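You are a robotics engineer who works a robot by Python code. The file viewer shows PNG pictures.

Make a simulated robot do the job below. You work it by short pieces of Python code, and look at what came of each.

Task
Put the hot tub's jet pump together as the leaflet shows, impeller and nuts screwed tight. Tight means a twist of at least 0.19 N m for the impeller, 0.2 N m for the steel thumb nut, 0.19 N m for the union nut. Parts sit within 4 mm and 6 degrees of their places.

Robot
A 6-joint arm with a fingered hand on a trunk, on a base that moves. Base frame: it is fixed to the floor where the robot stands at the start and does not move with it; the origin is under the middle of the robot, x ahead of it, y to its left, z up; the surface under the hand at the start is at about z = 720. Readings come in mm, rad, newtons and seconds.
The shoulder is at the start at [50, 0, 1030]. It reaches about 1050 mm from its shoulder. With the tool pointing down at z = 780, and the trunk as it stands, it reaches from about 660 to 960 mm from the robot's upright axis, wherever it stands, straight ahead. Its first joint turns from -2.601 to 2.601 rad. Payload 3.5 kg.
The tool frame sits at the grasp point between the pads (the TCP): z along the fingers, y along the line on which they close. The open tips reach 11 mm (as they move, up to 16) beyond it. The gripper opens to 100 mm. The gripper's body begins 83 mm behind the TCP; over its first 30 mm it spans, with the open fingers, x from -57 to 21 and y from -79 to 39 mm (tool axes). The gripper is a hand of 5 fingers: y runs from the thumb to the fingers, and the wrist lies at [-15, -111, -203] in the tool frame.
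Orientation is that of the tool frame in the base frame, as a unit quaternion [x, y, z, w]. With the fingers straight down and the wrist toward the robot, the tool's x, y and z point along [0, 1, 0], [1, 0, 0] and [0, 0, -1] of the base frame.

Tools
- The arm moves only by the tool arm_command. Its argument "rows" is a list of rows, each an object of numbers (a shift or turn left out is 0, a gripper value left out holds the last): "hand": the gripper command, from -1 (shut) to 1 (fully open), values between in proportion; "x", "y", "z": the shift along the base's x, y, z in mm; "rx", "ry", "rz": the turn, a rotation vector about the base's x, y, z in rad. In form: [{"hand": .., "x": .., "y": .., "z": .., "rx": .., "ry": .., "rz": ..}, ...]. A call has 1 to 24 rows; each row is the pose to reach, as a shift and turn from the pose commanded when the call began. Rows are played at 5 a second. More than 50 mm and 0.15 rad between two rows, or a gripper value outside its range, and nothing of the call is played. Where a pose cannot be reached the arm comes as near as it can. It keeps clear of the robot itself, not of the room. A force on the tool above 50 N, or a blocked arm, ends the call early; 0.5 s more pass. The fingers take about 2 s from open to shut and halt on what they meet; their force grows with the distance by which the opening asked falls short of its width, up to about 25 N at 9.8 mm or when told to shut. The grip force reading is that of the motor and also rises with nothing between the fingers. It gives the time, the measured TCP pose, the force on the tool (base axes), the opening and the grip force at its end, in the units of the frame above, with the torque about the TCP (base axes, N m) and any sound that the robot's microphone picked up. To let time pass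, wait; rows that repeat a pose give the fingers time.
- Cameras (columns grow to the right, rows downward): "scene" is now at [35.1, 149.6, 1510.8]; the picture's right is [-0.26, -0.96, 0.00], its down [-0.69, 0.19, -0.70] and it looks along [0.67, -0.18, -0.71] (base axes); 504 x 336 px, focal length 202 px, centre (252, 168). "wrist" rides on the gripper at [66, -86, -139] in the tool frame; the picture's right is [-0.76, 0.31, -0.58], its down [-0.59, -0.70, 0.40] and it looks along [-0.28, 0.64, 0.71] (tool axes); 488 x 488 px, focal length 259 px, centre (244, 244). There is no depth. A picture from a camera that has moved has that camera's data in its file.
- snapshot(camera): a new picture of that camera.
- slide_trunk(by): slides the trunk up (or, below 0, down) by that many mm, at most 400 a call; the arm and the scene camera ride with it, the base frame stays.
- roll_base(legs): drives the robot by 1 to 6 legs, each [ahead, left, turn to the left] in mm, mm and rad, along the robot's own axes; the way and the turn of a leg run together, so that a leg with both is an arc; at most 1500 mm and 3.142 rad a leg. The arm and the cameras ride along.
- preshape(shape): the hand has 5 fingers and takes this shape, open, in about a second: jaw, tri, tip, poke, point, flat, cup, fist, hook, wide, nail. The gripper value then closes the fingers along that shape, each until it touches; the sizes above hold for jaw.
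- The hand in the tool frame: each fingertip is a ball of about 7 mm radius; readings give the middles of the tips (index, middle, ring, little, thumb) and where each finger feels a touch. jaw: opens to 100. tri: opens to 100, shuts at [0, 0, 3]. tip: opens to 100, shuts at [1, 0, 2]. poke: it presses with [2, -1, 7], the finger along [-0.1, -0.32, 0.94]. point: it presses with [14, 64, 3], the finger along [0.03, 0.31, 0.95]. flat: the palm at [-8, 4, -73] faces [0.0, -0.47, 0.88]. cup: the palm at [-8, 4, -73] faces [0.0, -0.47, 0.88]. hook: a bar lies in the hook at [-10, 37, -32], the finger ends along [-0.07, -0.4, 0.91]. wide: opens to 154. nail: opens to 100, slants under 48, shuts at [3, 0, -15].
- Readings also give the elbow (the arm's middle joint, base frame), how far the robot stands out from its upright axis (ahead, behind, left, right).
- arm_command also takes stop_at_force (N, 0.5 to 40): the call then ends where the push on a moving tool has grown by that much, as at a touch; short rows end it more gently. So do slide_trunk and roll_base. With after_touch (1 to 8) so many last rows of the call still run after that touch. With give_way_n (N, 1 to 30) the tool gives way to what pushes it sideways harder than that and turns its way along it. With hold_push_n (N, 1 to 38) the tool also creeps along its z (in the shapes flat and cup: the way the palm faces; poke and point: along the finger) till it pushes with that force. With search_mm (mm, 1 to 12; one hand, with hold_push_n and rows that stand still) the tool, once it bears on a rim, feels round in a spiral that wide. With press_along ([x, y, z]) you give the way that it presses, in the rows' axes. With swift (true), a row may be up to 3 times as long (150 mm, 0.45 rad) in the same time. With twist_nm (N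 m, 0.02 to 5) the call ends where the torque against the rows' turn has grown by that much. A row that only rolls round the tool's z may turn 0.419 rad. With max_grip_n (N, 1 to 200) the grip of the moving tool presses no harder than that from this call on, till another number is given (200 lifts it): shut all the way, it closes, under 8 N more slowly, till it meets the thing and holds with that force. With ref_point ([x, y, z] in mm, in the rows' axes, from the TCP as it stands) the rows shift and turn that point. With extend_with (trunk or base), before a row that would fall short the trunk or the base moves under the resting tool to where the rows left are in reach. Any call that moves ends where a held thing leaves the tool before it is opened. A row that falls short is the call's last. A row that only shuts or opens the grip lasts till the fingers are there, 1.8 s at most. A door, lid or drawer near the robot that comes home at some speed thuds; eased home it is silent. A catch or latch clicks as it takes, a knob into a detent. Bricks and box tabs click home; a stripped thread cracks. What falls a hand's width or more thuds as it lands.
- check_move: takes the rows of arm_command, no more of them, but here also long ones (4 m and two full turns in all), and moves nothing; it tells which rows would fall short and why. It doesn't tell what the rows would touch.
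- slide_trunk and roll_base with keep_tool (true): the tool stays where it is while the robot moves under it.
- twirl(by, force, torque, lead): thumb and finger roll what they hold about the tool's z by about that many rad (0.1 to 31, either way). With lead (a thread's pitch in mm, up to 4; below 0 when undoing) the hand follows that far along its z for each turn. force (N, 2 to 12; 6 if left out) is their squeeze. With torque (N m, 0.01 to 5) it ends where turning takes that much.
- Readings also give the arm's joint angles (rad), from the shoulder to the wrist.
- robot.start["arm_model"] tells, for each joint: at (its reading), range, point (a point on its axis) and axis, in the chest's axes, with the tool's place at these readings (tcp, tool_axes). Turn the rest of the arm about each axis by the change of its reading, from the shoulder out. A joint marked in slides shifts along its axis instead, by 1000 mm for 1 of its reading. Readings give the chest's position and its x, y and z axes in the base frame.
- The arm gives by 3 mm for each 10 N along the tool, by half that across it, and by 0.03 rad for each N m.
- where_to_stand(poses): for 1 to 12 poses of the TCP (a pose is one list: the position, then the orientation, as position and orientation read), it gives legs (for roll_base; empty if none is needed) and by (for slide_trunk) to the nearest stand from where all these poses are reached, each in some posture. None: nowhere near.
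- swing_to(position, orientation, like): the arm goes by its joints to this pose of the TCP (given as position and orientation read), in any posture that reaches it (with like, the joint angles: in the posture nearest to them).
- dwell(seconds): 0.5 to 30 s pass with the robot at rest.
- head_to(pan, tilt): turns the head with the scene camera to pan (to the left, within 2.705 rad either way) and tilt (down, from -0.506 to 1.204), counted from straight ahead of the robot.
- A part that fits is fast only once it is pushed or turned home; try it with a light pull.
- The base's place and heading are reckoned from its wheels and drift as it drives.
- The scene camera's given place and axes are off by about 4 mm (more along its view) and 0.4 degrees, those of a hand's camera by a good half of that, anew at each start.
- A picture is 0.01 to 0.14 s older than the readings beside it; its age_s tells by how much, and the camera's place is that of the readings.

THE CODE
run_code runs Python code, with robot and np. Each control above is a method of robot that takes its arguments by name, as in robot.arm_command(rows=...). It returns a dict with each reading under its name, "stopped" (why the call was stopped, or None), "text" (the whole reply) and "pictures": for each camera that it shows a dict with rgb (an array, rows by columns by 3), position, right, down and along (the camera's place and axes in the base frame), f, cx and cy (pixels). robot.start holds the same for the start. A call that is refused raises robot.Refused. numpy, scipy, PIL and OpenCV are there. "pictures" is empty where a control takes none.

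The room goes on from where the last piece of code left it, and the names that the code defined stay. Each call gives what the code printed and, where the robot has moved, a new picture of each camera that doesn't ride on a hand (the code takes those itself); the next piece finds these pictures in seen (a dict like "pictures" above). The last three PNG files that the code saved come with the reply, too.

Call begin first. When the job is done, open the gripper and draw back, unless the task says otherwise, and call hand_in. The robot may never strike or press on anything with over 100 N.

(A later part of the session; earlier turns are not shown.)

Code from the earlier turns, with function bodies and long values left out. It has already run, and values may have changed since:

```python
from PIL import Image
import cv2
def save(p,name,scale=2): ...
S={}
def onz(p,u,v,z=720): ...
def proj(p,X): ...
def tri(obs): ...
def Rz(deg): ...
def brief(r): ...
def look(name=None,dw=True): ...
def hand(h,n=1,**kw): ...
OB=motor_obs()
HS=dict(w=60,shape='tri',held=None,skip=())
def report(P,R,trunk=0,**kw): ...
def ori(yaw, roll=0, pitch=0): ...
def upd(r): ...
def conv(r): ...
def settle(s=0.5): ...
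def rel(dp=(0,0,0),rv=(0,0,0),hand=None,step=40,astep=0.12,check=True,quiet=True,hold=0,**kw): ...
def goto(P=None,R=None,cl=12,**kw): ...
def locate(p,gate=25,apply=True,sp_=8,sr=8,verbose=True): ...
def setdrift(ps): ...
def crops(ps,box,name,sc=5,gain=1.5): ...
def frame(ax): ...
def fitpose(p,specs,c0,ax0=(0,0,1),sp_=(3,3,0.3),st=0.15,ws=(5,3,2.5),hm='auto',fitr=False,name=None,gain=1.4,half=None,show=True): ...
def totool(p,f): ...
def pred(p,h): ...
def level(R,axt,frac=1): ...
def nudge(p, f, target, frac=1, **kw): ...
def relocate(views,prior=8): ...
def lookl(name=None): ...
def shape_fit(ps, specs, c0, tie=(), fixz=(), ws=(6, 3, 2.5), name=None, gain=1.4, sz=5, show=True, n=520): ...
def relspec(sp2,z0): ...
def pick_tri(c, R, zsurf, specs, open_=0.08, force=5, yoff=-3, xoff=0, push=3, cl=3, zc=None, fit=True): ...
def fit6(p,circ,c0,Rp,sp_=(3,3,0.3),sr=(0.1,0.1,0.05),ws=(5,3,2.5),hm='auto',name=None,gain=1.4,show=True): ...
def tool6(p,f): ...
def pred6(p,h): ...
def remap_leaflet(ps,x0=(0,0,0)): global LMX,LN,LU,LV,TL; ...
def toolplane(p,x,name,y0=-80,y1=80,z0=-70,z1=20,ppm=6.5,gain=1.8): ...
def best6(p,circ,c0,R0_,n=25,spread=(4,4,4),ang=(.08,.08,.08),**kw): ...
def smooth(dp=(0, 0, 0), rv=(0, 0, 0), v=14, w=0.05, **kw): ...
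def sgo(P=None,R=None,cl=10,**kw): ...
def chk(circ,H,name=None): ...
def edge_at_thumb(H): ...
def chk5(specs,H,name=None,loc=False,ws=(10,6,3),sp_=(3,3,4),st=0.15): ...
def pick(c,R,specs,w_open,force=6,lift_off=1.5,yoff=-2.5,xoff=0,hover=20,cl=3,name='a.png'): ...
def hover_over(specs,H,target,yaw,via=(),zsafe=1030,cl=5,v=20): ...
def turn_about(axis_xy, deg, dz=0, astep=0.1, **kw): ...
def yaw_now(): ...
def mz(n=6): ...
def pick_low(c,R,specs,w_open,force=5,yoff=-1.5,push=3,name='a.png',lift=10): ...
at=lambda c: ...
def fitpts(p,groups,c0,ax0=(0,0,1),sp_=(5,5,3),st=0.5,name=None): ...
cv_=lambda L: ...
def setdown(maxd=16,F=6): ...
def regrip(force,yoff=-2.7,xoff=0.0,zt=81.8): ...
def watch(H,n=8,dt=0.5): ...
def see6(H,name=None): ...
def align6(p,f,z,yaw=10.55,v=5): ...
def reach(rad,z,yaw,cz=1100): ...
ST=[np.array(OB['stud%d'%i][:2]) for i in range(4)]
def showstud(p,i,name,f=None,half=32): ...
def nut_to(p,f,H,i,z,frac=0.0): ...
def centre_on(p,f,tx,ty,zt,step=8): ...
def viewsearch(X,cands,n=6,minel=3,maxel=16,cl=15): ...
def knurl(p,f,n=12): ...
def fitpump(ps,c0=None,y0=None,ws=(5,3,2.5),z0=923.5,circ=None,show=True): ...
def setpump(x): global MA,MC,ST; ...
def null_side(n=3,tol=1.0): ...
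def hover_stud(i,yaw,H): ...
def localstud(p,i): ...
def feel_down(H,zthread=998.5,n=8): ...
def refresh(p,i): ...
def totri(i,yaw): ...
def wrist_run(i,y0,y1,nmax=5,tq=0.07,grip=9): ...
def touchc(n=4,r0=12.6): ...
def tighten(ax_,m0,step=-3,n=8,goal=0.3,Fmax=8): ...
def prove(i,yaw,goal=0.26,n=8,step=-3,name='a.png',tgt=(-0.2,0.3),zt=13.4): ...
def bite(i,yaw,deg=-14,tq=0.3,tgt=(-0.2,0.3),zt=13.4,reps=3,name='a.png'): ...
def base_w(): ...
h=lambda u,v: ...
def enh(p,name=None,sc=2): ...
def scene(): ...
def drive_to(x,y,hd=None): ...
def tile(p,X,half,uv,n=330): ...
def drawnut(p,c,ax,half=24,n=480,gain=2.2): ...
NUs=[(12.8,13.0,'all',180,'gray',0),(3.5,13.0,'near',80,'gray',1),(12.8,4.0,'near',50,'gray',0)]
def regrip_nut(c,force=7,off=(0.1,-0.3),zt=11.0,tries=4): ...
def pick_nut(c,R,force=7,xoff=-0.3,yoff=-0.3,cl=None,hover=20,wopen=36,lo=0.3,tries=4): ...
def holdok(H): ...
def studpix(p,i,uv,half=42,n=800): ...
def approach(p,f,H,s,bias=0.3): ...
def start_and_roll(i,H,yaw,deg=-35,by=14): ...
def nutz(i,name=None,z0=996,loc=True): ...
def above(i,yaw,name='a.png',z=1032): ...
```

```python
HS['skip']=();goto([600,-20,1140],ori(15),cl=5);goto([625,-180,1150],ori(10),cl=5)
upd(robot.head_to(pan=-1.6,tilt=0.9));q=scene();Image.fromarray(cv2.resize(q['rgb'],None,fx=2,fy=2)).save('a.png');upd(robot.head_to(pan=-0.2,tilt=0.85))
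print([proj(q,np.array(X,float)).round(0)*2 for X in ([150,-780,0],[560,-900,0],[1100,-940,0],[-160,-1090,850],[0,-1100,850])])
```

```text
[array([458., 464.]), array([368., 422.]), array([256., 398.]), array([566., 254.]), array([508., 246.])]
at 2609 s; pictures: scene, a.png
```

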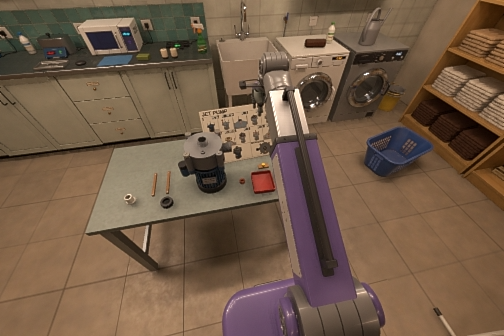

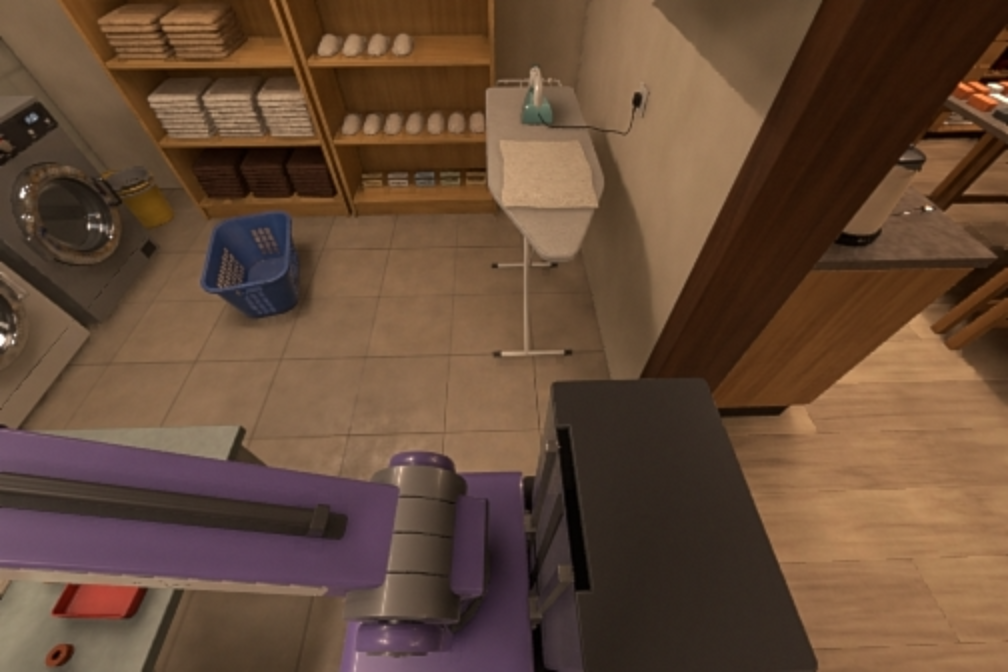

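```python
drive_to(180,-790);drive_to(600,-910);drive_to(1100,-930,95)
upd(robot.head_to(pan=0,tilt=0.85));q=scene();Image.fromarray(cv2.resize(q['rgb'],None,fx=2,fy=2,interpolation=cv2.INTER_CUBIC)).save('a.png')
```

```text
t 2612.5 pos [ 867.8 -672.3 1149.5] F [0.1, -0.9, 0.2] M [-0.01, -0.05, 0.01] w 36.7 g 0.0 stop None []
[194.4, -785.5, 0.208]
(array([ 184.9, -793.4]), np.float64(10.211259512419995)) [ 867.8 -672.4 1149.5] 9.979145969982907
t 2615.7 pos [1287.4 -797.1 1150.6] F [-0.3, 0.2, -0.7] M [0.01, 0.04, -0.01] w 36.7 g 0.2 stop None []
[617.2, -900.6, 0.207]
(array([ 605.7, -915.9]), np.float64(10.180856463947263)) [1288.2 -796.7 1149.5] 9.979169332585023
t 2622.8 pos [1038.8 -237.9 1149.3] F [0.8, -0.9, -0.4] M [0.03, 0.03, 0.01] w 36.7 g 0.0 stop None []
[1116.0, -895.1, 1.702]
(array([1104.2, -928.5]), np.float64(95.68104422218545)) [1039.3 -237.9 1149.3] 95.43549043683373
at 2624 s; pictures: scene, a.png
```

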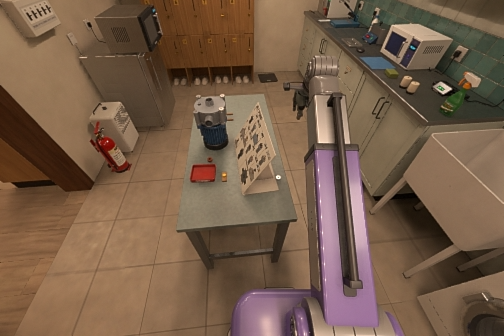

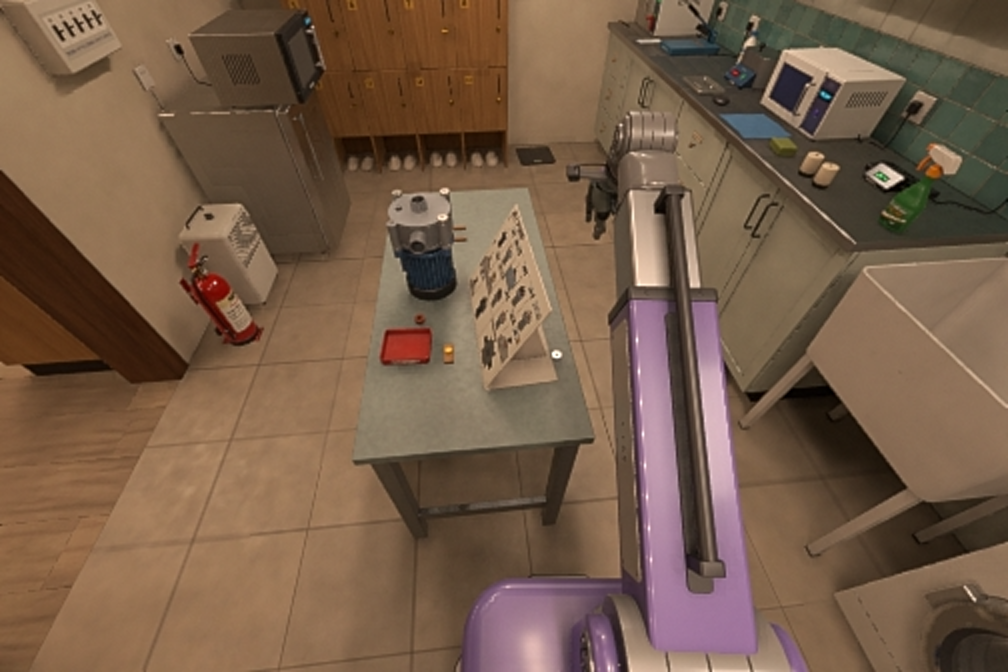

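```python
DV=[]
for P,y in [([1120,-230,1000],125),([1110,-200,860],145),([1070,-255,800],120)]:
    report(P,ori(y));goto(P,ori(y),cl=40);DV.append(look())
for k,p_ in zip('abc',DV): save(p_,k+'.png');print(proj(p_,np.array([999.5,-208,733.5]))*2,proj(p_,np.array([1001.7,-287.5,725]))*2,proj(p_,np.array([959,-292,987.]))*2)
```

```text
[1120. -230. 1000.] q [0.27, 1.74, 0.0, 0.1, 0.46, -1.28, -0.81] err 0.0 [('leaflet', 139), ('table', 270), ('stud1', 429), ('ear1', 430)]
[1110. -200.  860.] q [0.27, 1.51, 0.0, 0.16, 0.61, -1.26, -1.25] err 0.0 [('table', 130), ('leaflet', 133), ('ear1', 403), ('stud1', 404)]
[1070. -255.  800.] q [0.17, 1.39, 0.0, 0.07, 0.45, -0.88, -0.79] err 0.0 [('table', 70), ('leaflet', 96), ('ear1', 401), ('stud1', 403)]
[235.2 525.9] [112.3 566.9] [ 96.2 209.4]
[314.1 463.4] [148.1 457.4] [ 304.9 -521.3]
[393.9 463.7] [233.9 532.6] [ 1110.5 -2480.9]
at 2632 s; pictures: scene, a.png, b.png, c.png
```

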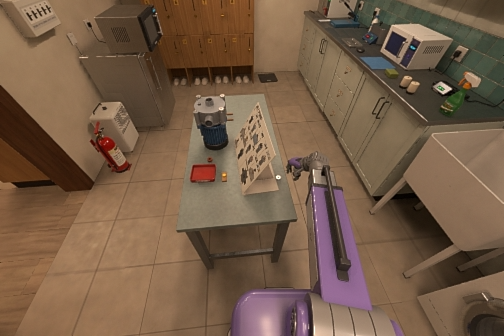

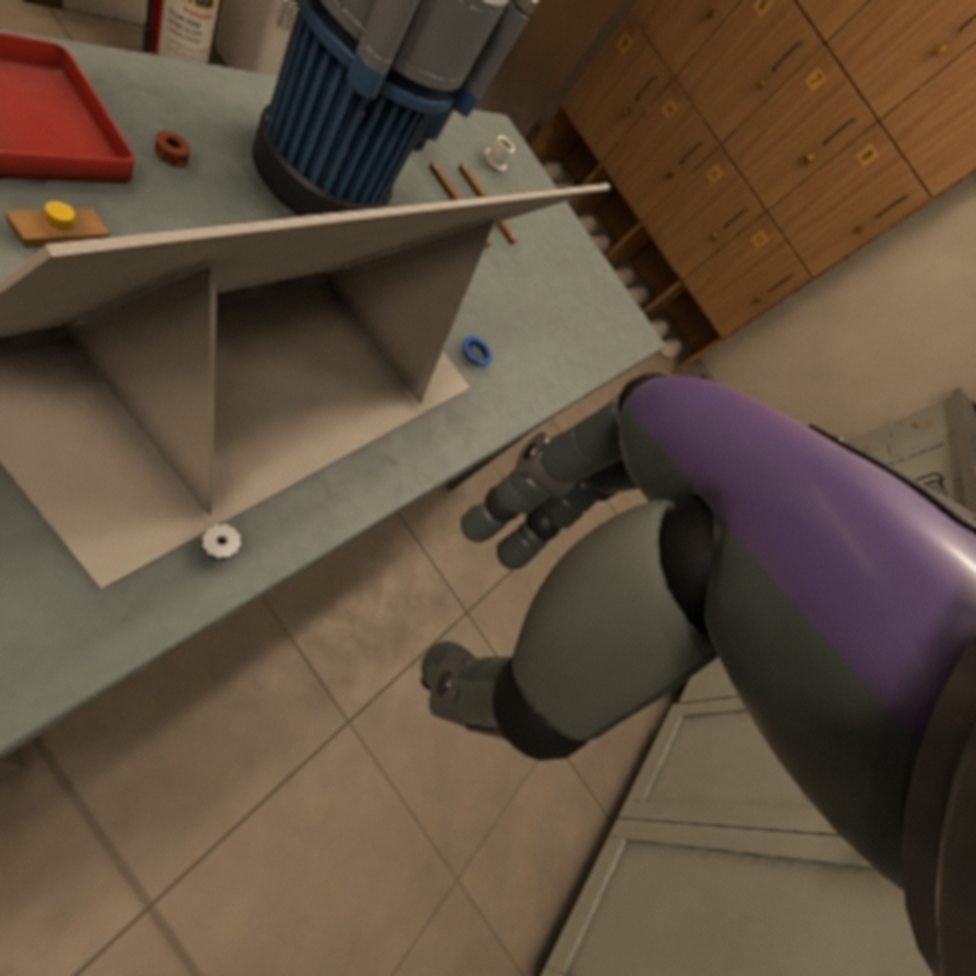

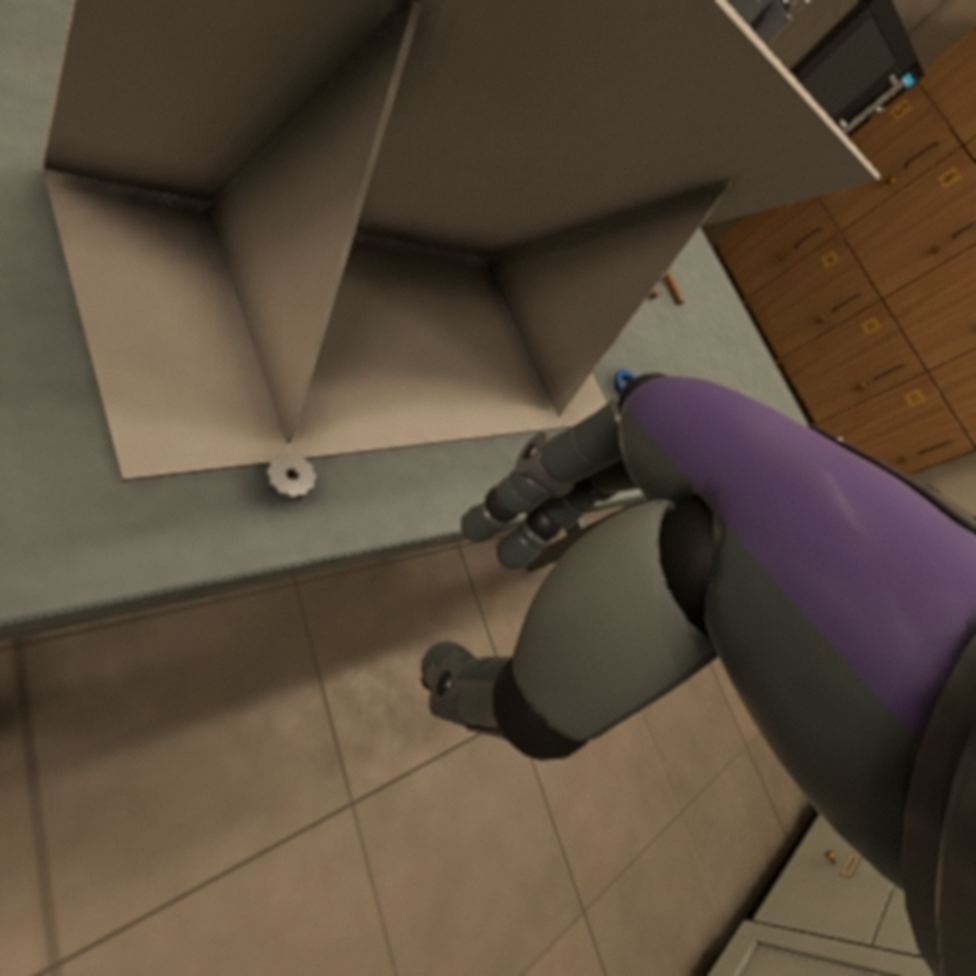

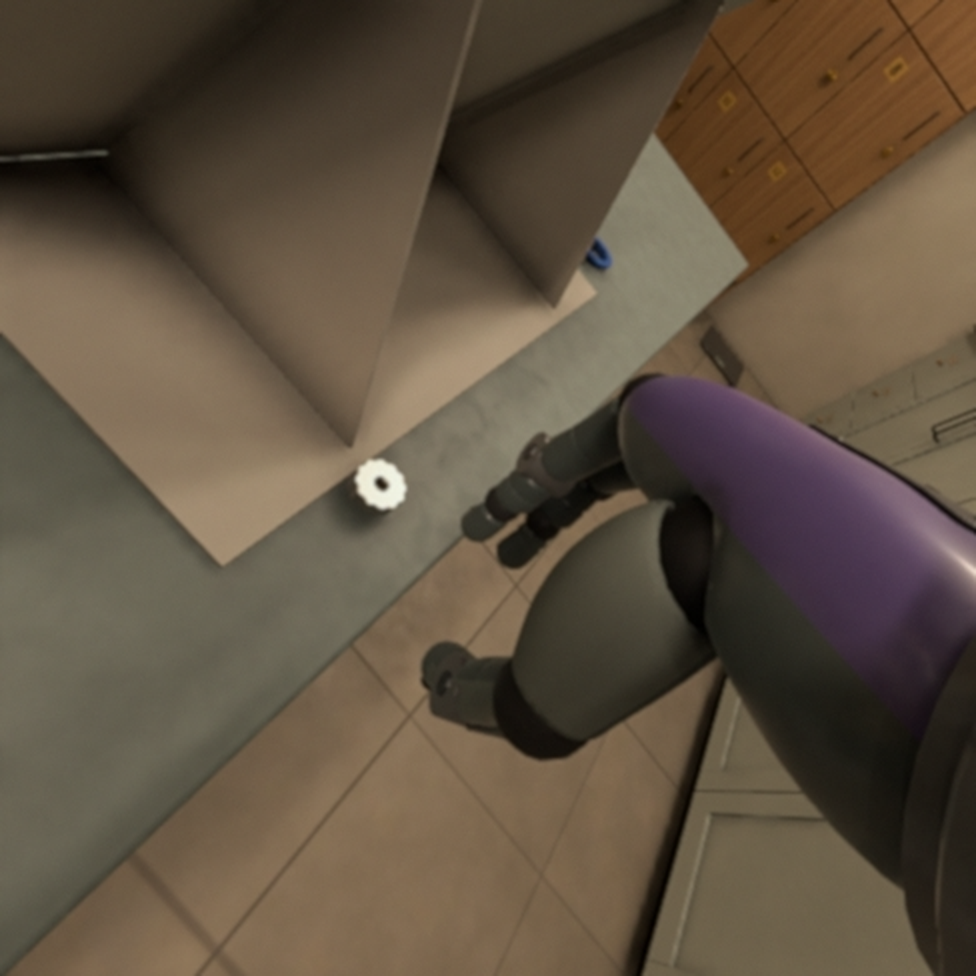

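```python
G={}
for n_,o in dict(D=[(0,222,541),(1,292,474),(2,381,484)],pc=[(0,103,587),(1,123,478),(2,222,566)],pc2=[(0,470,387),(2,597,293)],gt=[(0,209,513),(1,290,441),(2,352,446)],gtop=[(0,211,268),(1,413,6)],TL=[(0,608,187),(1,879,179)]).items():
    G[n_],e_=tri([(DV[i],*h(u,v)) for i,u,v in o]);print(n_,G[n_],e_)
G['TR']=onz(DV[0],*h(50,248),987);print(G['TR'])
print('D top',[onz(DV[i],*h(u,v),733.5) for i,u,v in [(0,222,541),(1,292,474),(2,381,484)]])
crops([DV[1]],(45,210,175,260),'a.png',sc=8,gain=1.5)
```

```text
D [1007.  -220.8  733.2] [[-0.1, -0.3], [0.1, -0.1], [0.1, 0.7]]
pc [1011.9 -296.3  721.8] [[-0.5, 0.1], [0.9, -0.2], [0.1, 0.4]]
pc2 [905.6 108.4 722.7] [[-0.0, -0.0], [0.0, 0.0]]
gt [ 981.3 -218.9  724.8] [[0.4, -0.0], [-0.3, -0.3], [-0.1, 0.2]]
gtop [ 924.4 -234.7  924.7] [[-0.0, 0.0], [0.1, 0.0]]
TL [867.2  98.4 983.2] [[0.3, 0.2], [-0.4, -0.3]]
[ 975.2 -307.7  987. ]
D top [array([1007.6, -220.9,  733.5]), array([1007.3, -221. ,  733.5]), array([1006.4, -220.7,  733.5])]
at 2632 s; pictures: a.png
```

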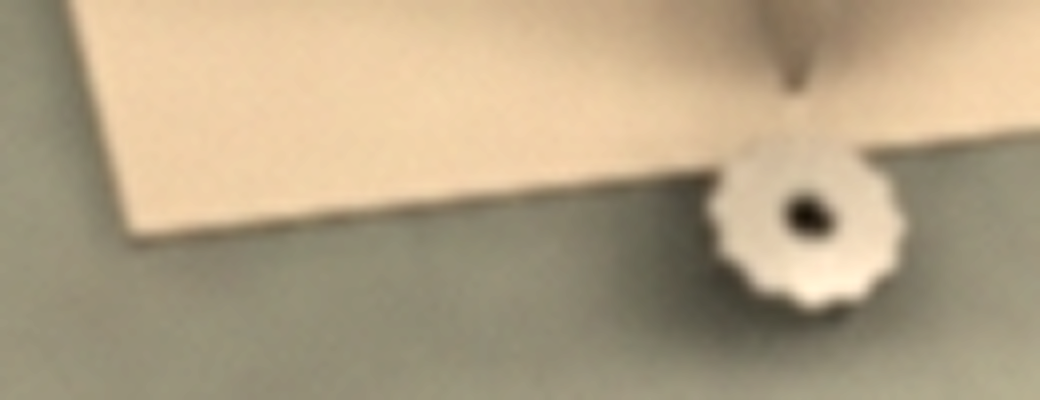

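```python
dR=Rz(-1.3);t=np.r_[999.5,-208,0]-dR.apply(np.r_[G['D'][:2],0])
S['Rd']=dR*S['Rd'];S['td']=dR.apply(S['td'])+t;conv(S['r']);S['cp']=dR.apply(S['cp'])+t;S['cR']=dR*S['cR']
print({k:(dR.apply(v)+t).round(0).tolist() for k,v in G.items()})
for k,fr in enumerate(np.linspace(0,1,11)):
    X=dR.apply(G['gt']*(1-fr)+G['gtop']*fr)+t;OB['gus%d'%k]=(X[0]-5,X[1]-1,6,720,X[2]+10)
HS['w']=36
for y in (104,108,112,116): report([999.5,-208,733],ori(y),skip=('table',));report([999.5,-208,765],ori(y),skip=('table',))
```

```text
{'D': [1000.0, -208.0, 733.0], 'pc': [1003.0, -284.0, 722.0], 'pc2': [906.0, 123.0, 723.0], 'gt': [974.0, -206.0, 725.0], 'gtop': [917.0, -220.0, 925.0], 'TL': [867.0, 114.0, 983.0], 'TR': [966.0, -294.0, 987.0]}
[ 999.5 -208.   733. ] q [0.01, 1.28, 0.0, 0.1, 0.18, -0.65, -0.28] err 0.0 [('gus0', 13), ('leaflet', 18), ('gus1', 18), ('gus3', 22)]
[ 999.5 -208.   765. ] q [0.01, 1.33, 0.0, 0.09, 0.17, -0.7, -0.27] err 0.0 [('leaflet', 3), ('gus1', 19), ('gus2', 23), ('gus0', 27)]
[ 999.5 -208.   733. ] q [0.02, 1.28, 0.0, 0.1, 0.25, -0.67, -0.41] err 0.0 [('gus0', 11), ('gus1', 16), ('gus3', 20), ('gus2', 21)]
[ 999.5 -208.   765. ] q [0.02, 1.34, 0.0, 0.1, 0.24, -0.72, -0.39] err 0.0 [('leaflet', 10), ('gus1', 17), ('gus2', 21), ('gus0', 25)]
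[ 999.5 -208.   733. ] q [0.04, 1.28, 0.0, 0.11, 0.32, -0.69, -0.53] err 0.0 [('gus0', 9), ('gus1', 14), ('gus3', 18), ('gus2', 19)]
[ 999.5 -208.   765. ] q [0.04, 1.34, 0.0, 0.1, 0.3, -0.74, -0.51] err 0.0 [('gus1', 15), ('leaflet', 17), ('gus2', 19), ('gus0', 25)]
[ 999.5 -208.   733. ] q [0.05, 1.29, 0.0, 0.11, 0.39, -0.72, -0.64] err 0.0 [('gus0', 8), ('gus1', 12), ('gus3', 16), ('gus2', 17)]
[ 999.5 -208.   765. ] q [0.05, 1.34, 0.0, 0.1, 0.36, -0.77, -0.61] err 0.0 [('gus1', 14), ('gus2', 17), ('gus3', 23), ('gus0', 24)]
at 2632 s; pictures: none, as the robot has not moved
```

```python
hand(-0.28,2,max_grip_n=200)
goto([1050,-215,750],ori(112),cl=8)
r=rel(np.array([999.3,-207.7,749])-S['cp'],step=4,stop_at_force=2.5);brief(r)
p=look('b.png');f=fitpose(p,NUs,[999.5,-208,720.5],sp_=(3,3,0.3),st=0.001,ws=(7,4,2.5),name='a.png');print(totool(p,f)[0])
```

```text
t 2637.0 pos [ 999.5 -207.5  748.5] F [-0.2, 0.2, -0.1] M [-0.01, -0.01, -0.02] w 35.6 g 0.1 stop None []
c [998.34, -206.91, 720.46] tilt deg [0.0, 0.0] r  76 / 100 med 0.25
[-1.   1.2 27.8]
at 2638 s; pictures: scene, b.png, a.png
```

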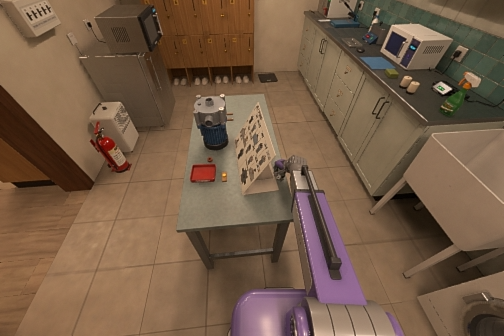

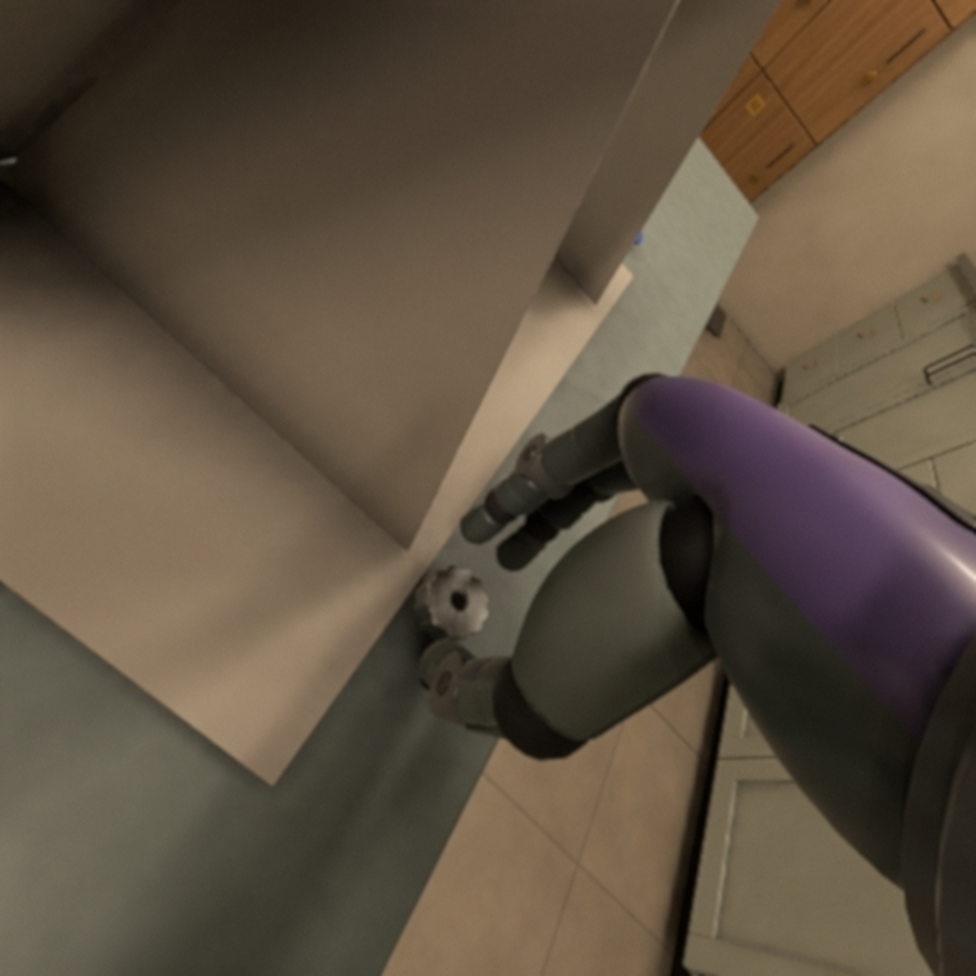

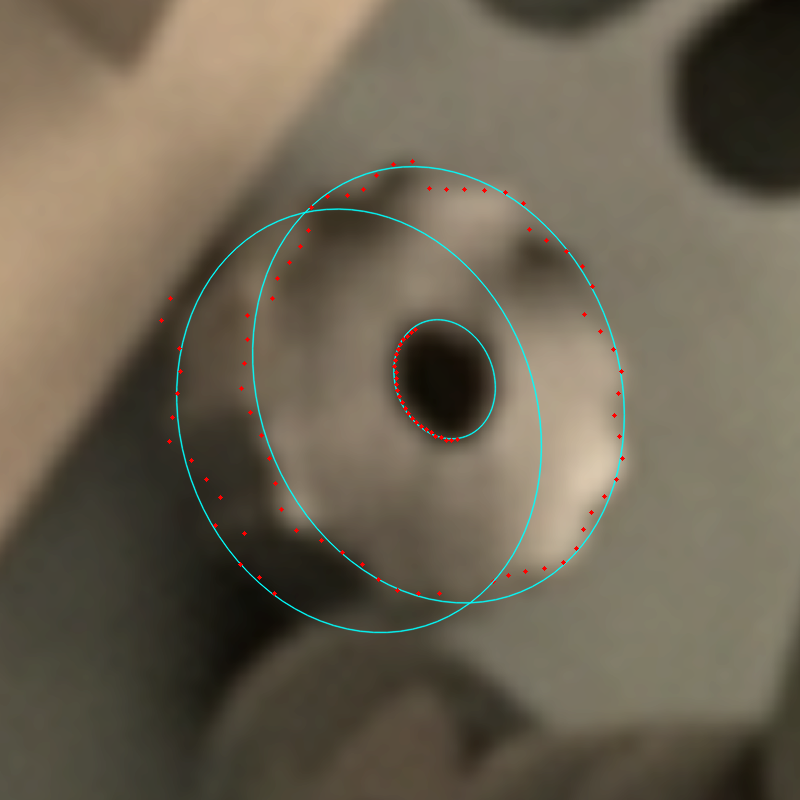

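```python
p,f,H=pick_nut(f['c'],ori(112),hover=16,tries=5)
```

```text
c [998.78, -208.41, 720.42] tilt deg [0.0, 0.0] r  77 / 94 med 0.23
t 2643.8 pos [1000.3 -208.1  733.4] F [-0.1, 0.5, 0.8] M [0.0, -0.01, 0.05] w 35.5 g 0.1 stop stopped in row 6: the force on the tool changed by as much as was asked; the commanded pose now lies on the row's line, as far along as the tool got ["stopped in row 6: the force on the tool changed by as much as was asked; the commanded pose now lies on the row's line, as far along as the tool got"]
before [-0.5  0.5 13.8] [0.41, 0.07, 0.0]
gripped [-0.1 -1.1 13.9] [[7.9, 10.2, 4.3], [-6.0, 10.0, 3.9], [1.2, -14.5, 2.9]] 17.3 7.0
c [999.56, -209.9, 727.0] tilt deg [0.0, -0.0] r  69 / 82 med 0.25
  in hand [0.26, -1.3, 14.02] [ 0.1 -0.1] [0.46, 0.15, -0.88] 16.7 6.8 ['touch: [[7.9, 10.6, 3.8], [-6.1, 9.3, 3.7], -, -, [2.3, -13.8, 3.1]]']
at 2653 s; pictures: scene, c.png
```

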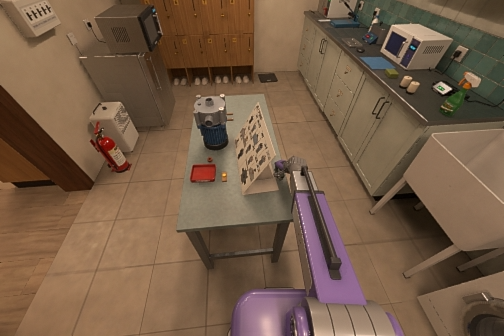

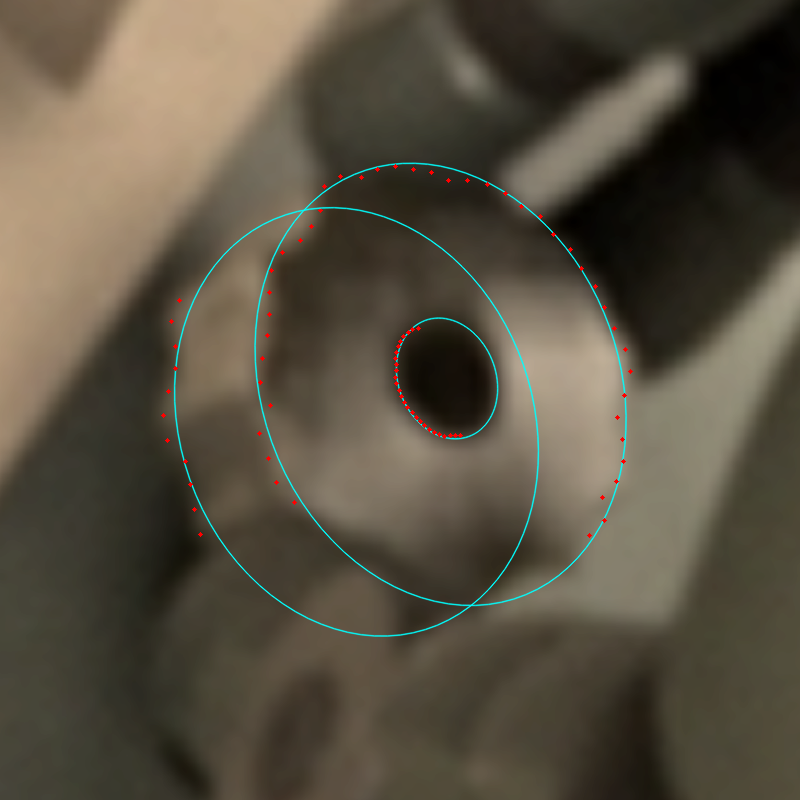

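```python
smooth([10.5,-3,-3],v=3);r=rel([0,0,-8],step=0.6,stop_at_force=1.5);hand(-0.28,3,max_grip_n=200);settle()
c_=S['cp']+S['cR'].apply(H[0]);rel([0,0,14],step=5)
p,f,H=pick_nut([c_[0],c_[1],720.5],ori(112),hover=16,tries=5)
```

```text
t 2657.1 pos [1011.8 -211.9  734. ] F [-0.4, 0.3, -0.9] M [0.02, -0.03, 0.05] w 16.0 g 7.5 stop stopped in row 12: the force on the tool changed by as much as was asked; the commanded pose now lies on the row's line, as far along as the tool got ['touch: [[9.7, 9.5, 3.3], [-6.2, 9.2, 4.2], -, -, [2.3, -13.8, 3.6]]', "stopped in row 12: the force on the tool changed by as much as was asked; the commanded pose now lies on the row's line, as far along as the tool got"]
c [1009.87, -212.24, 720.48] tilt deg [0.0, 0.0] r  71 / 92 med 0.26
t 2668.0 pos [1009.  -212.9  732.4] F [0.1, -0.3, -1.1] M [0.0, 0.01, 0.02] w 35.1 g 0.1 stop stopped in row 10: the force on the tool changed by as much as was asked; the commanded pose now lies on the row's line, as far along as the tool got ["stopped in row 10: the force on the tool changed by as much as was asked; the commanded pose now lies on the row's line, as far along as the tool got"]
before [-0.6  0.4 11.7] [-0.45, -0.12, -0.31]
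gripped [-0.2 -1.8 11.8] [[7.5, 9.0, 4.1], [-5.7, 9.6, 4.1], [1.4, -14.9, 3.0]] 16.4 7.3
c [1008.79, -214.75, 728.55] tilt deg [0.7, 0.4] r  66 / 90 med 0.27
  in hand [-0.15, -1.56, 11.82] [-0.7  0. ] [-0.19, 0.36, -0.2] 17.0 6.8 ['touch: [[8.6, 9.2, 3.5], [-6.5, 9.3, 3.6], -, -, [1.1, -15.4, 2.9]]']
at 2677 s; pictures: scene, c.png
```

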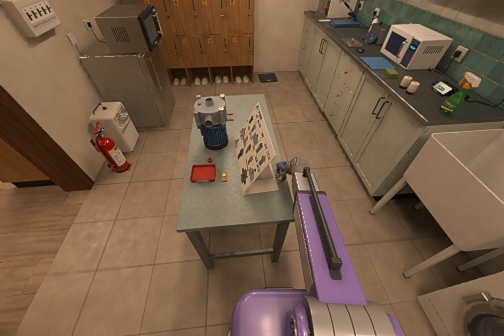

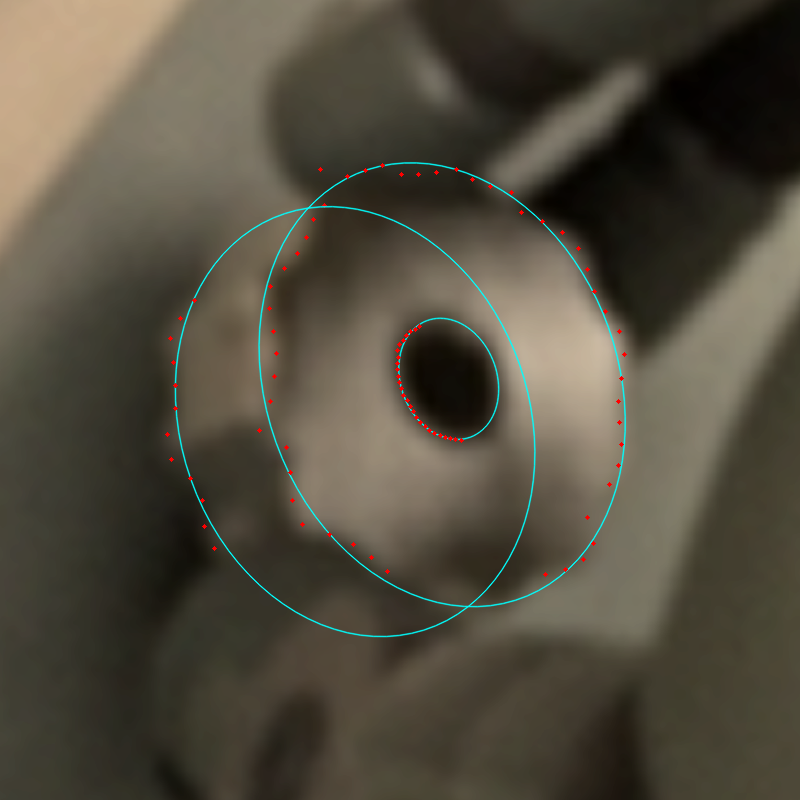

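```python
HS['w']=26;HS['held']=np.array([[-1,0,5,10.]]);HS['skip']=('table',)
sgo([1030,-228,745],ori(138),v=6,cl=8);H=holdok(H)
sgo([1032,-228,930],ori(138),v=16,cl=15);H=holdok(H)
sgo([1032,-228,1130],ori(135),v=16,cl=15);sgo([1000,-225,1135],ori(100),v=16,cl=15);H=holdok(H)
drive_to(600,-915);H=holdok(H)
drive_to(170,-790,30);H=holdok(H)
drive_to(-100,-320,10.5);H=holdok(H)
for k in range(11): OB.pop('gus%d'%k)
```

```text
c [1030.61, -228.9, 732.29] tilt deg [0.1, -0.5] r  72 / 88 med 0.27
  in hand [-0.26, -1.41, 11.79] [-0.  -0.3] [-0.18, -0.16, -0.41] 17.0 7.6 ['touch: [[7.8, 9.1, 3.8], [-5.8, 10.4, 4.1], -, -, [1.2, -14.8, 3.0]]']
c [1034.17, -229.21, 917.02] tilt deg [0.2, -1.0] r  72 / 88 med 0.37
  in hand [-0.45, -1.62, 11.86] [ 0.3 -0.7] [0.22, 0.2, -0.51] 16.9 6.8 ['touch: [[8.4, 8.3, 4.6], [-6.7, 8.6, 4.2], -, -, [0.6, -14.5, 3.0]]']
c [1000.71, -225.73, 1122.84] tilt deg [0.5, -0.8] r  64 / 84 med 0.41
  in hand [-0.56, -1.66, 12.0] [-0.6 -0.5] [-0.27, 0.3, -0.01] 16.6 6.8 ['touch: [[8.0, 8.1, 4.6], [-7.4, 9.3, 4.0], -, -, [1.1, -15.0, 2.3]]']
t 2696.8 pos [ 512.9 -220.6 1132.8] F [0.6, -0.1, -0.3] M [0.0, 0.04, -0.02] w 16.7 g 7.1 stop None ['touch: [[7.6, 8.7, 4.4], [-7.3, 8.9, 3.6], -, -, [1.0, -14.6, 2.4]]']
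[627.9, -915.8, 1.704]
(array([ 594.8, -914.7]), np.float64(94.52530039508979)) [ 513.3 -220.6 1132.8] 100.12442072927847
c [513.78, -221.69, 1122.11] tilt deg [1.0, -0.2] r  49 / 81 med 0.59
  in hand [-0.27, -1.91, 12.11] [-1.3 -0.1] [-0.19, 0.07, -0.06] 16.6 6.9 ['touch: [[8.4, 8.9, 4.2], [-7.6, 9.0, 4.3], -, -, [1.6, -14.7, 2.7]]']
t 2703.3 pos [ 738.8 -406.9 1135.2] F [0.7, -0.1, 0.1] M [0.01, 0.01, 0.0] w 16.1 g 7.0 stop None ['touch: [[8.5, 10.2, 3.6], [-7.3, 9.0, 4.9], -, -, [0.7, -14.0, 3.3]]']
[184.7, -813.4, 0.594]
(array([ 154.8, -788.3]), np.float64(31.049538353066506)) [ 738.4 -406.3 1135.3] 36.8579060636586
c [737.76, -405.62, 1122.57] tilt deg [-0.0, -0.6] r  71 / 84 med 0.22
  in hand [-0.34, -1.43, 12.03] [-0.7 -0. ] [-0.42, 0.13, 0.16] 16.1 7.2 ['touch: [[7.8, 11.2, 4.4], [-7.0, 8.9, 3.8], -, -, [1.0, -13.3, 2.4]]']
t 2708.6 pos [ 574.9 -152.8 1134.3] F [0.6, 0.0, -0.5] M [0.0, -0.02, -0.05] w 16.9 g 6.8 stop None ['touch: [[8.0, 11.3, 4.8], [-6.4, 8.5, 4.3], -, -, [0.7, -12.7, 2.8]]']
[-101.3, -351.7, 0.245]
(array([-104.2, -312. ]), np.float64(10.999008633624843)) [ 574.9 -152.3 1134.4] 16.702459222621627
c [571.96, -150.34, 1122.37] tilt deg [0.5, 0.1] r  65 / 83 med 0.35
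  in hand [2.39, -1.83, 12.5] [-0.2  0.8] [-0.15, -0.07, -0.13] 16.9 6.9 ['touch: [[8.0, 10.3, 3.2], [-6.4, 8.1, 3.9], -, -, [0.6, -12.9, 3.5]]']
at 2710 s; pictures: scene
```

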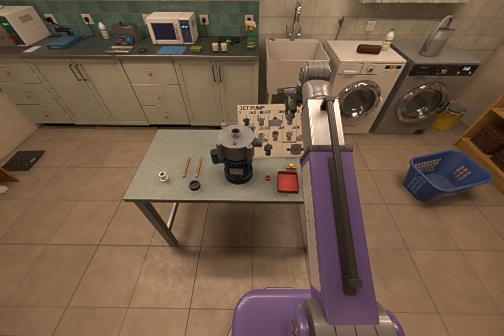

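```python
upd(robot.head_to(pan=-0.2,tilt=0.85));H=(np.array([-0.3,-1.4,12.1]),H[1]);ps=[]
for P,R in [([660,-200,1085],ori(5)),([620,-90,1085],ori(0))]:
    sgo(P,R,v=16);p=look();o=locate(p,sp_=20,sr=20,gate=45);ps.append(p)
setdrift(ps);H=holdok(H);print(base_w())
p,f,H=hover_stud(2,0,H)
```

```text
locate 267 / 296 d [ 24.9 -15.7   1.1  -0.5  -0.6   4.3] sig [0.1 0.2 0.2]
locate 204 / 226 d [ 23.4 -16.2  -0.3   0.2   0.6   5.5] sig [0.2 0.1 0.3]
drift -2.81 [38.3 14.   0. ] [[0.5, 0.2, 1.1], [-0.5, -0.2, -0.3]]
c [641.81, -102.86, 1073.46] tilt deg [1.5, 0.7] r  62 / 82 med 0.31
  in hand [2.29, -1.95, 12.49] [0.6 1.6] [0.3, 0.08, -0.4] 17.8 7.3 ['touch: [[8.0, 11.3, 3.5], [-5.9, 7.4, 3.5], -, -, [1.2, -12.8, 3.2]]']
(array([ -79.2, -331.5]), np.float64(11.285503415431881))
c [552.13, -21.62, 1029.65] tilt deg [1.4, 0.7] r  54 / 85 med 0.38
  in hand [2.4, -2.01, 12.56] [0.7 1.4] [-0.27, -0.05, -0.36] 17.2 6.7 ['touch: [[8.2, 9.8, 4.0], [-6.1, 8.4, 3.1], -, -, [1.1, -14.4, 2.8]]']
pump [607.12, 54.01, 7.83] med 0.25 407
at 2722 s; pictures: scene, a.png, b.png
```

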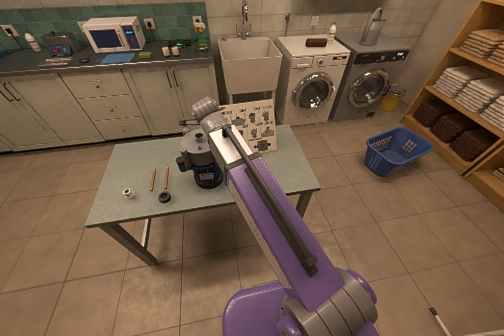

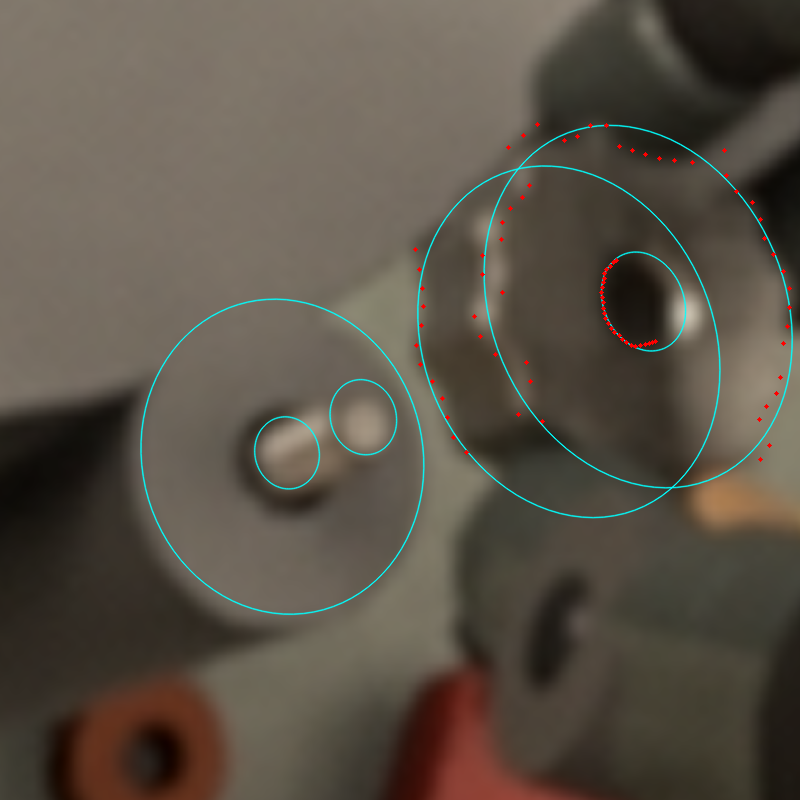

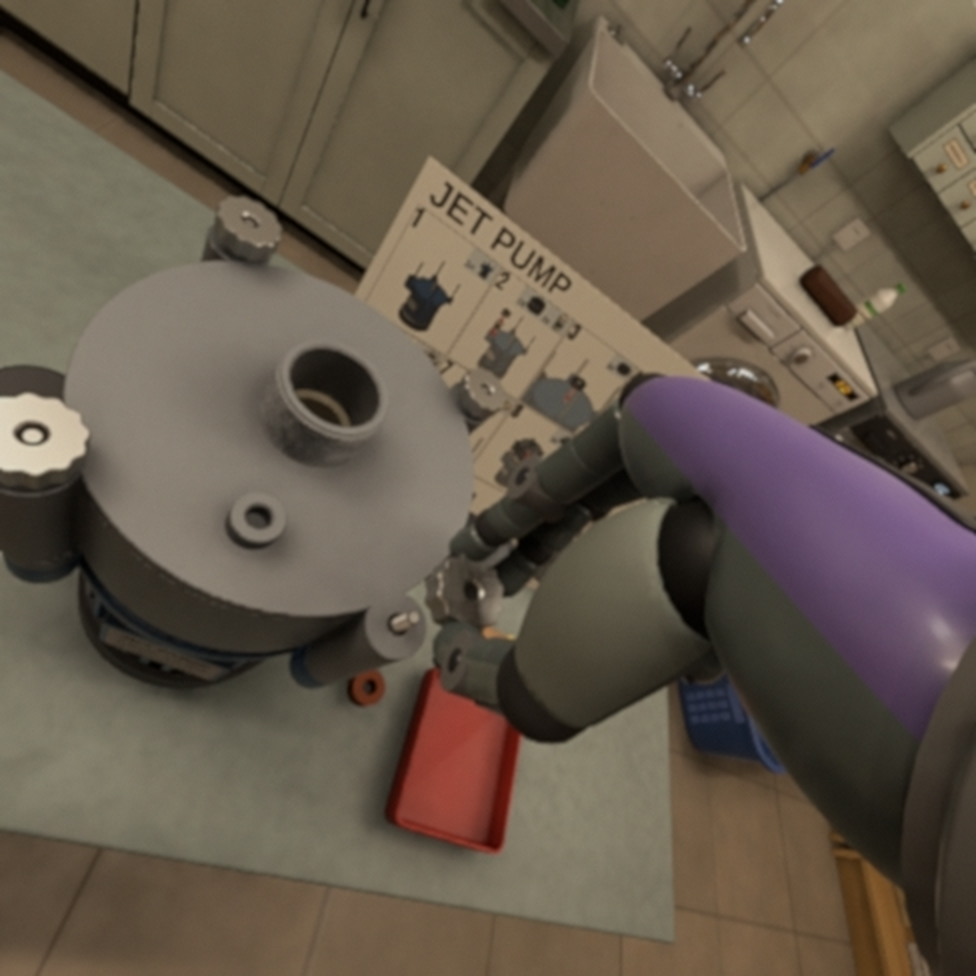

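```python
s=studpix(p,2,(362,424));print(s,ST[2]);ST[2]=s
p,f,H=approach(p,f,H,s);ok=feel_down(H);print(ok)
p,f,H=chk5(NUs,H,loc=True,ws=(3,2.5),sp_=(0.7,0.7,0.5),st=0.02);showstud(p,2,'a.png',f);
```

```text
[551.8 -20.4] [552.3 -20.2]
nudge [ -0.8   1.3 -19.6] [ 0.4 -0.7  0. ]
c [551.76, -20.09, 1009.99] tilt deg [1.3, 0.5] r  55 / 85 med 0.49
  in hand [2.54, -2.1, 12.6] [0.8 1.8] [-0.15, 0.25, -0.09] 17.4 6.9 ['touch: [[9.0, 11.2, 3.2], [-5.2, 8.6, 2.8], -, -, [0.8, -13.0, 2.9]]']
nudge [-0.3 -0.2 -3.5] [0. 0. 0.]
c [551.68, -19.71, 1005.8] tilt deg [1.6, 0.6] r  59 / 87 med 0.44
  in hand [2.54, -2.19, 12.62] [0.9 2.1] [-0.13, -0.19, -0.56] 17.4 7.2 ['touch: [[8.4, 10.8, 4.2], [-6.4, 8.3, 2.4], -, -, [0.6, -12.5, 2.5]]']
last [-0.2 -0.6]
  bottom z 1000.1 [ 0.3 -0.1 -0. ]
t 2733.9 pos [ 553.8  -23.6 1008.7] F [0.1, -1.5, 1.0] M [-0.02, 0.03, 0.02] w 16.7 g 7.3 stop stopped in row 14: the force on the tool changed by as much as was asked; the commanded pose now lies on the row's line, as far along as the tool got ['touch: [[7.8, 10.6, 4.1], [-5.9, 7.7, 3.8], -, -, [1.1, -14.2, 3.1]]', "stopped in row 14: the force on the tool changed by as much as was asked; the commanded pose now lies on the row's line, as far along as the tool got"]
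  bottom z 996.1 [-0.7  0.5  0.8]
t 2737.2 pos [ 552.9  -24.1 1007.8] F [1.8, -0.4, 0.9] M [0.01, 0.03, -0.07] w 16.8 g 6.8 stop stopped in row 4: the force on the tool changed by as much as was asked; the commanded pose now lies on the row's line, as far along as the tool got ['touch: [[7.7, 10.3, 3.0], [-5.8, 8.4, 4.4], -, -, [1.0, -12.5, 2.0]]', "stopped in row 4: the force on the tool changed by as much as was asked; the commanded pose now lies on the row's line, as far along as the tool got"]
  bottom z 995.2 [ 1.9 -0.9  1.4]
True
c [551.25, -20.56, 995.71] tilt deg [1.2, 1.2] r  54 / 85 med 0.53
  in hand [2.37, -1.93, 12.41] [1.6 1.7] [1.74, -0.33, 0.89] 16.8 6.9 ['touch: [[7.4, 10.9, 4.2], [-6.2, 7.3, 3.9], -, -, [1.5, -13.0, 2.6]]']
at 2739 s; pictures: scene, a.png
```

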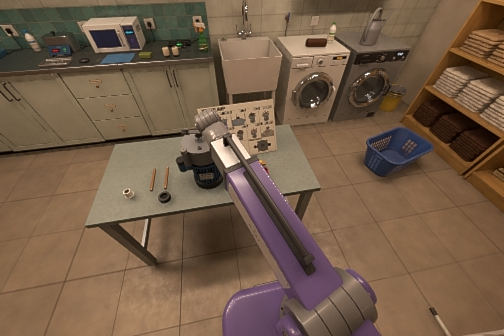

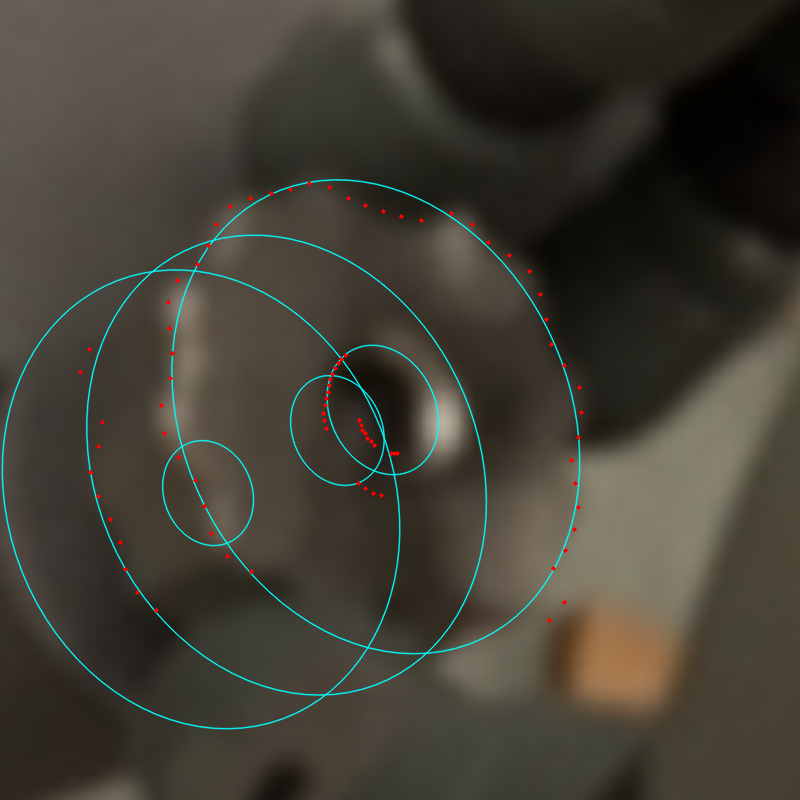

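```python
p,f=start_and_roll(2,H,0,deg=-30,by=14)
totri(2,55);OB['stud2']=(*ST[2],13,900,1005)
for y in (65,20,-25): report(np.r_[ST[2],1005],ori(y))
print(wrist_run(2,65,-25,nmax=5,tq=0.065));p,f=above(2,15,'c.png')
```

```text
t 2740.5 pos [ 551.9  -23.5 1008.4] F [-1.5, 0.0, -0.2] M [0.0, 0.03, 0.03] w 16.3 g 6.9 stop None ['touch: [[7.9, 9.6, 3.2], [-5.7, 8.0, 3.8], -, -, [1.2, -13.5, 2.6]]']
(array([0., 0., 0.]), array([-2. ,  0.6, -0.1]))
c [551.68, -20.61, 995.32] tilt deg [-0.0, -0.0] r  77 / 87 med 0.25
[ 552.1  -23.  1009.8]
2798.2 [-0.01, -0.03, -0.02] ['head pan, tilt: [-0.201, 0.85]', 'fingers rolled: 13.98', 'strokes: 20']
-0.37685830811513416 [ 551.6  -21.3 1006.9]
pump [607.34, 54.09, 7.55] med 0.26 410
c [551.44, -20.36, 992.05] tilt deg [-0.0, 0.0] r  68 / 91 med 0.27
[ 551.8  -20.4 1005. ] q [-0.14, 1.75, 0.0, 0.11, 0.46, -1.29, -0.82] err 0.0 [('housing', 4), ('stud2', 5), ('ear2', 9), ('boss', 22)]
[ 551.8  -20.4 1005. ] q [-0.28, 1.76, 0.0, 0.07, -0.09, -1.12, 0.14] err 0.0 [('housing', 4), ('stud2', 5), ('ear2', 10), ('impeller', 27)]
[ 551.8  -20.4 1005. ] q [-0.42, 1.75, 0.0, 0.11, -0.56, -1.42, 1.04] err 0.0 [('housing', 4), ('stud2', 5), ('ear2', 9), ('outlet', 27)]
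c [551.0, -21.13, 991.93] tilt deg [0.0, 0.0] r  75 / 91 med 0.25
knurl (2.8, 0.41)
  tot 15 Mz 0.055 [-1.   0.4  0.4] 18.5 |  tot 30 Mz 0.045 [ 0.8 -1.3  0.1] 20.3 |  tot 45 Mz 0.095 [ 3.5 -1.1 -0.1] 19.5 |
True
c [551.67, -20.56, 991.93] tilt deg [-0.0, 0.0] r  68 / 96 med 0.29
knurl (4.0, 0.39)
at 2831 s; pictures: scene, a.png, b.png, c.png
```

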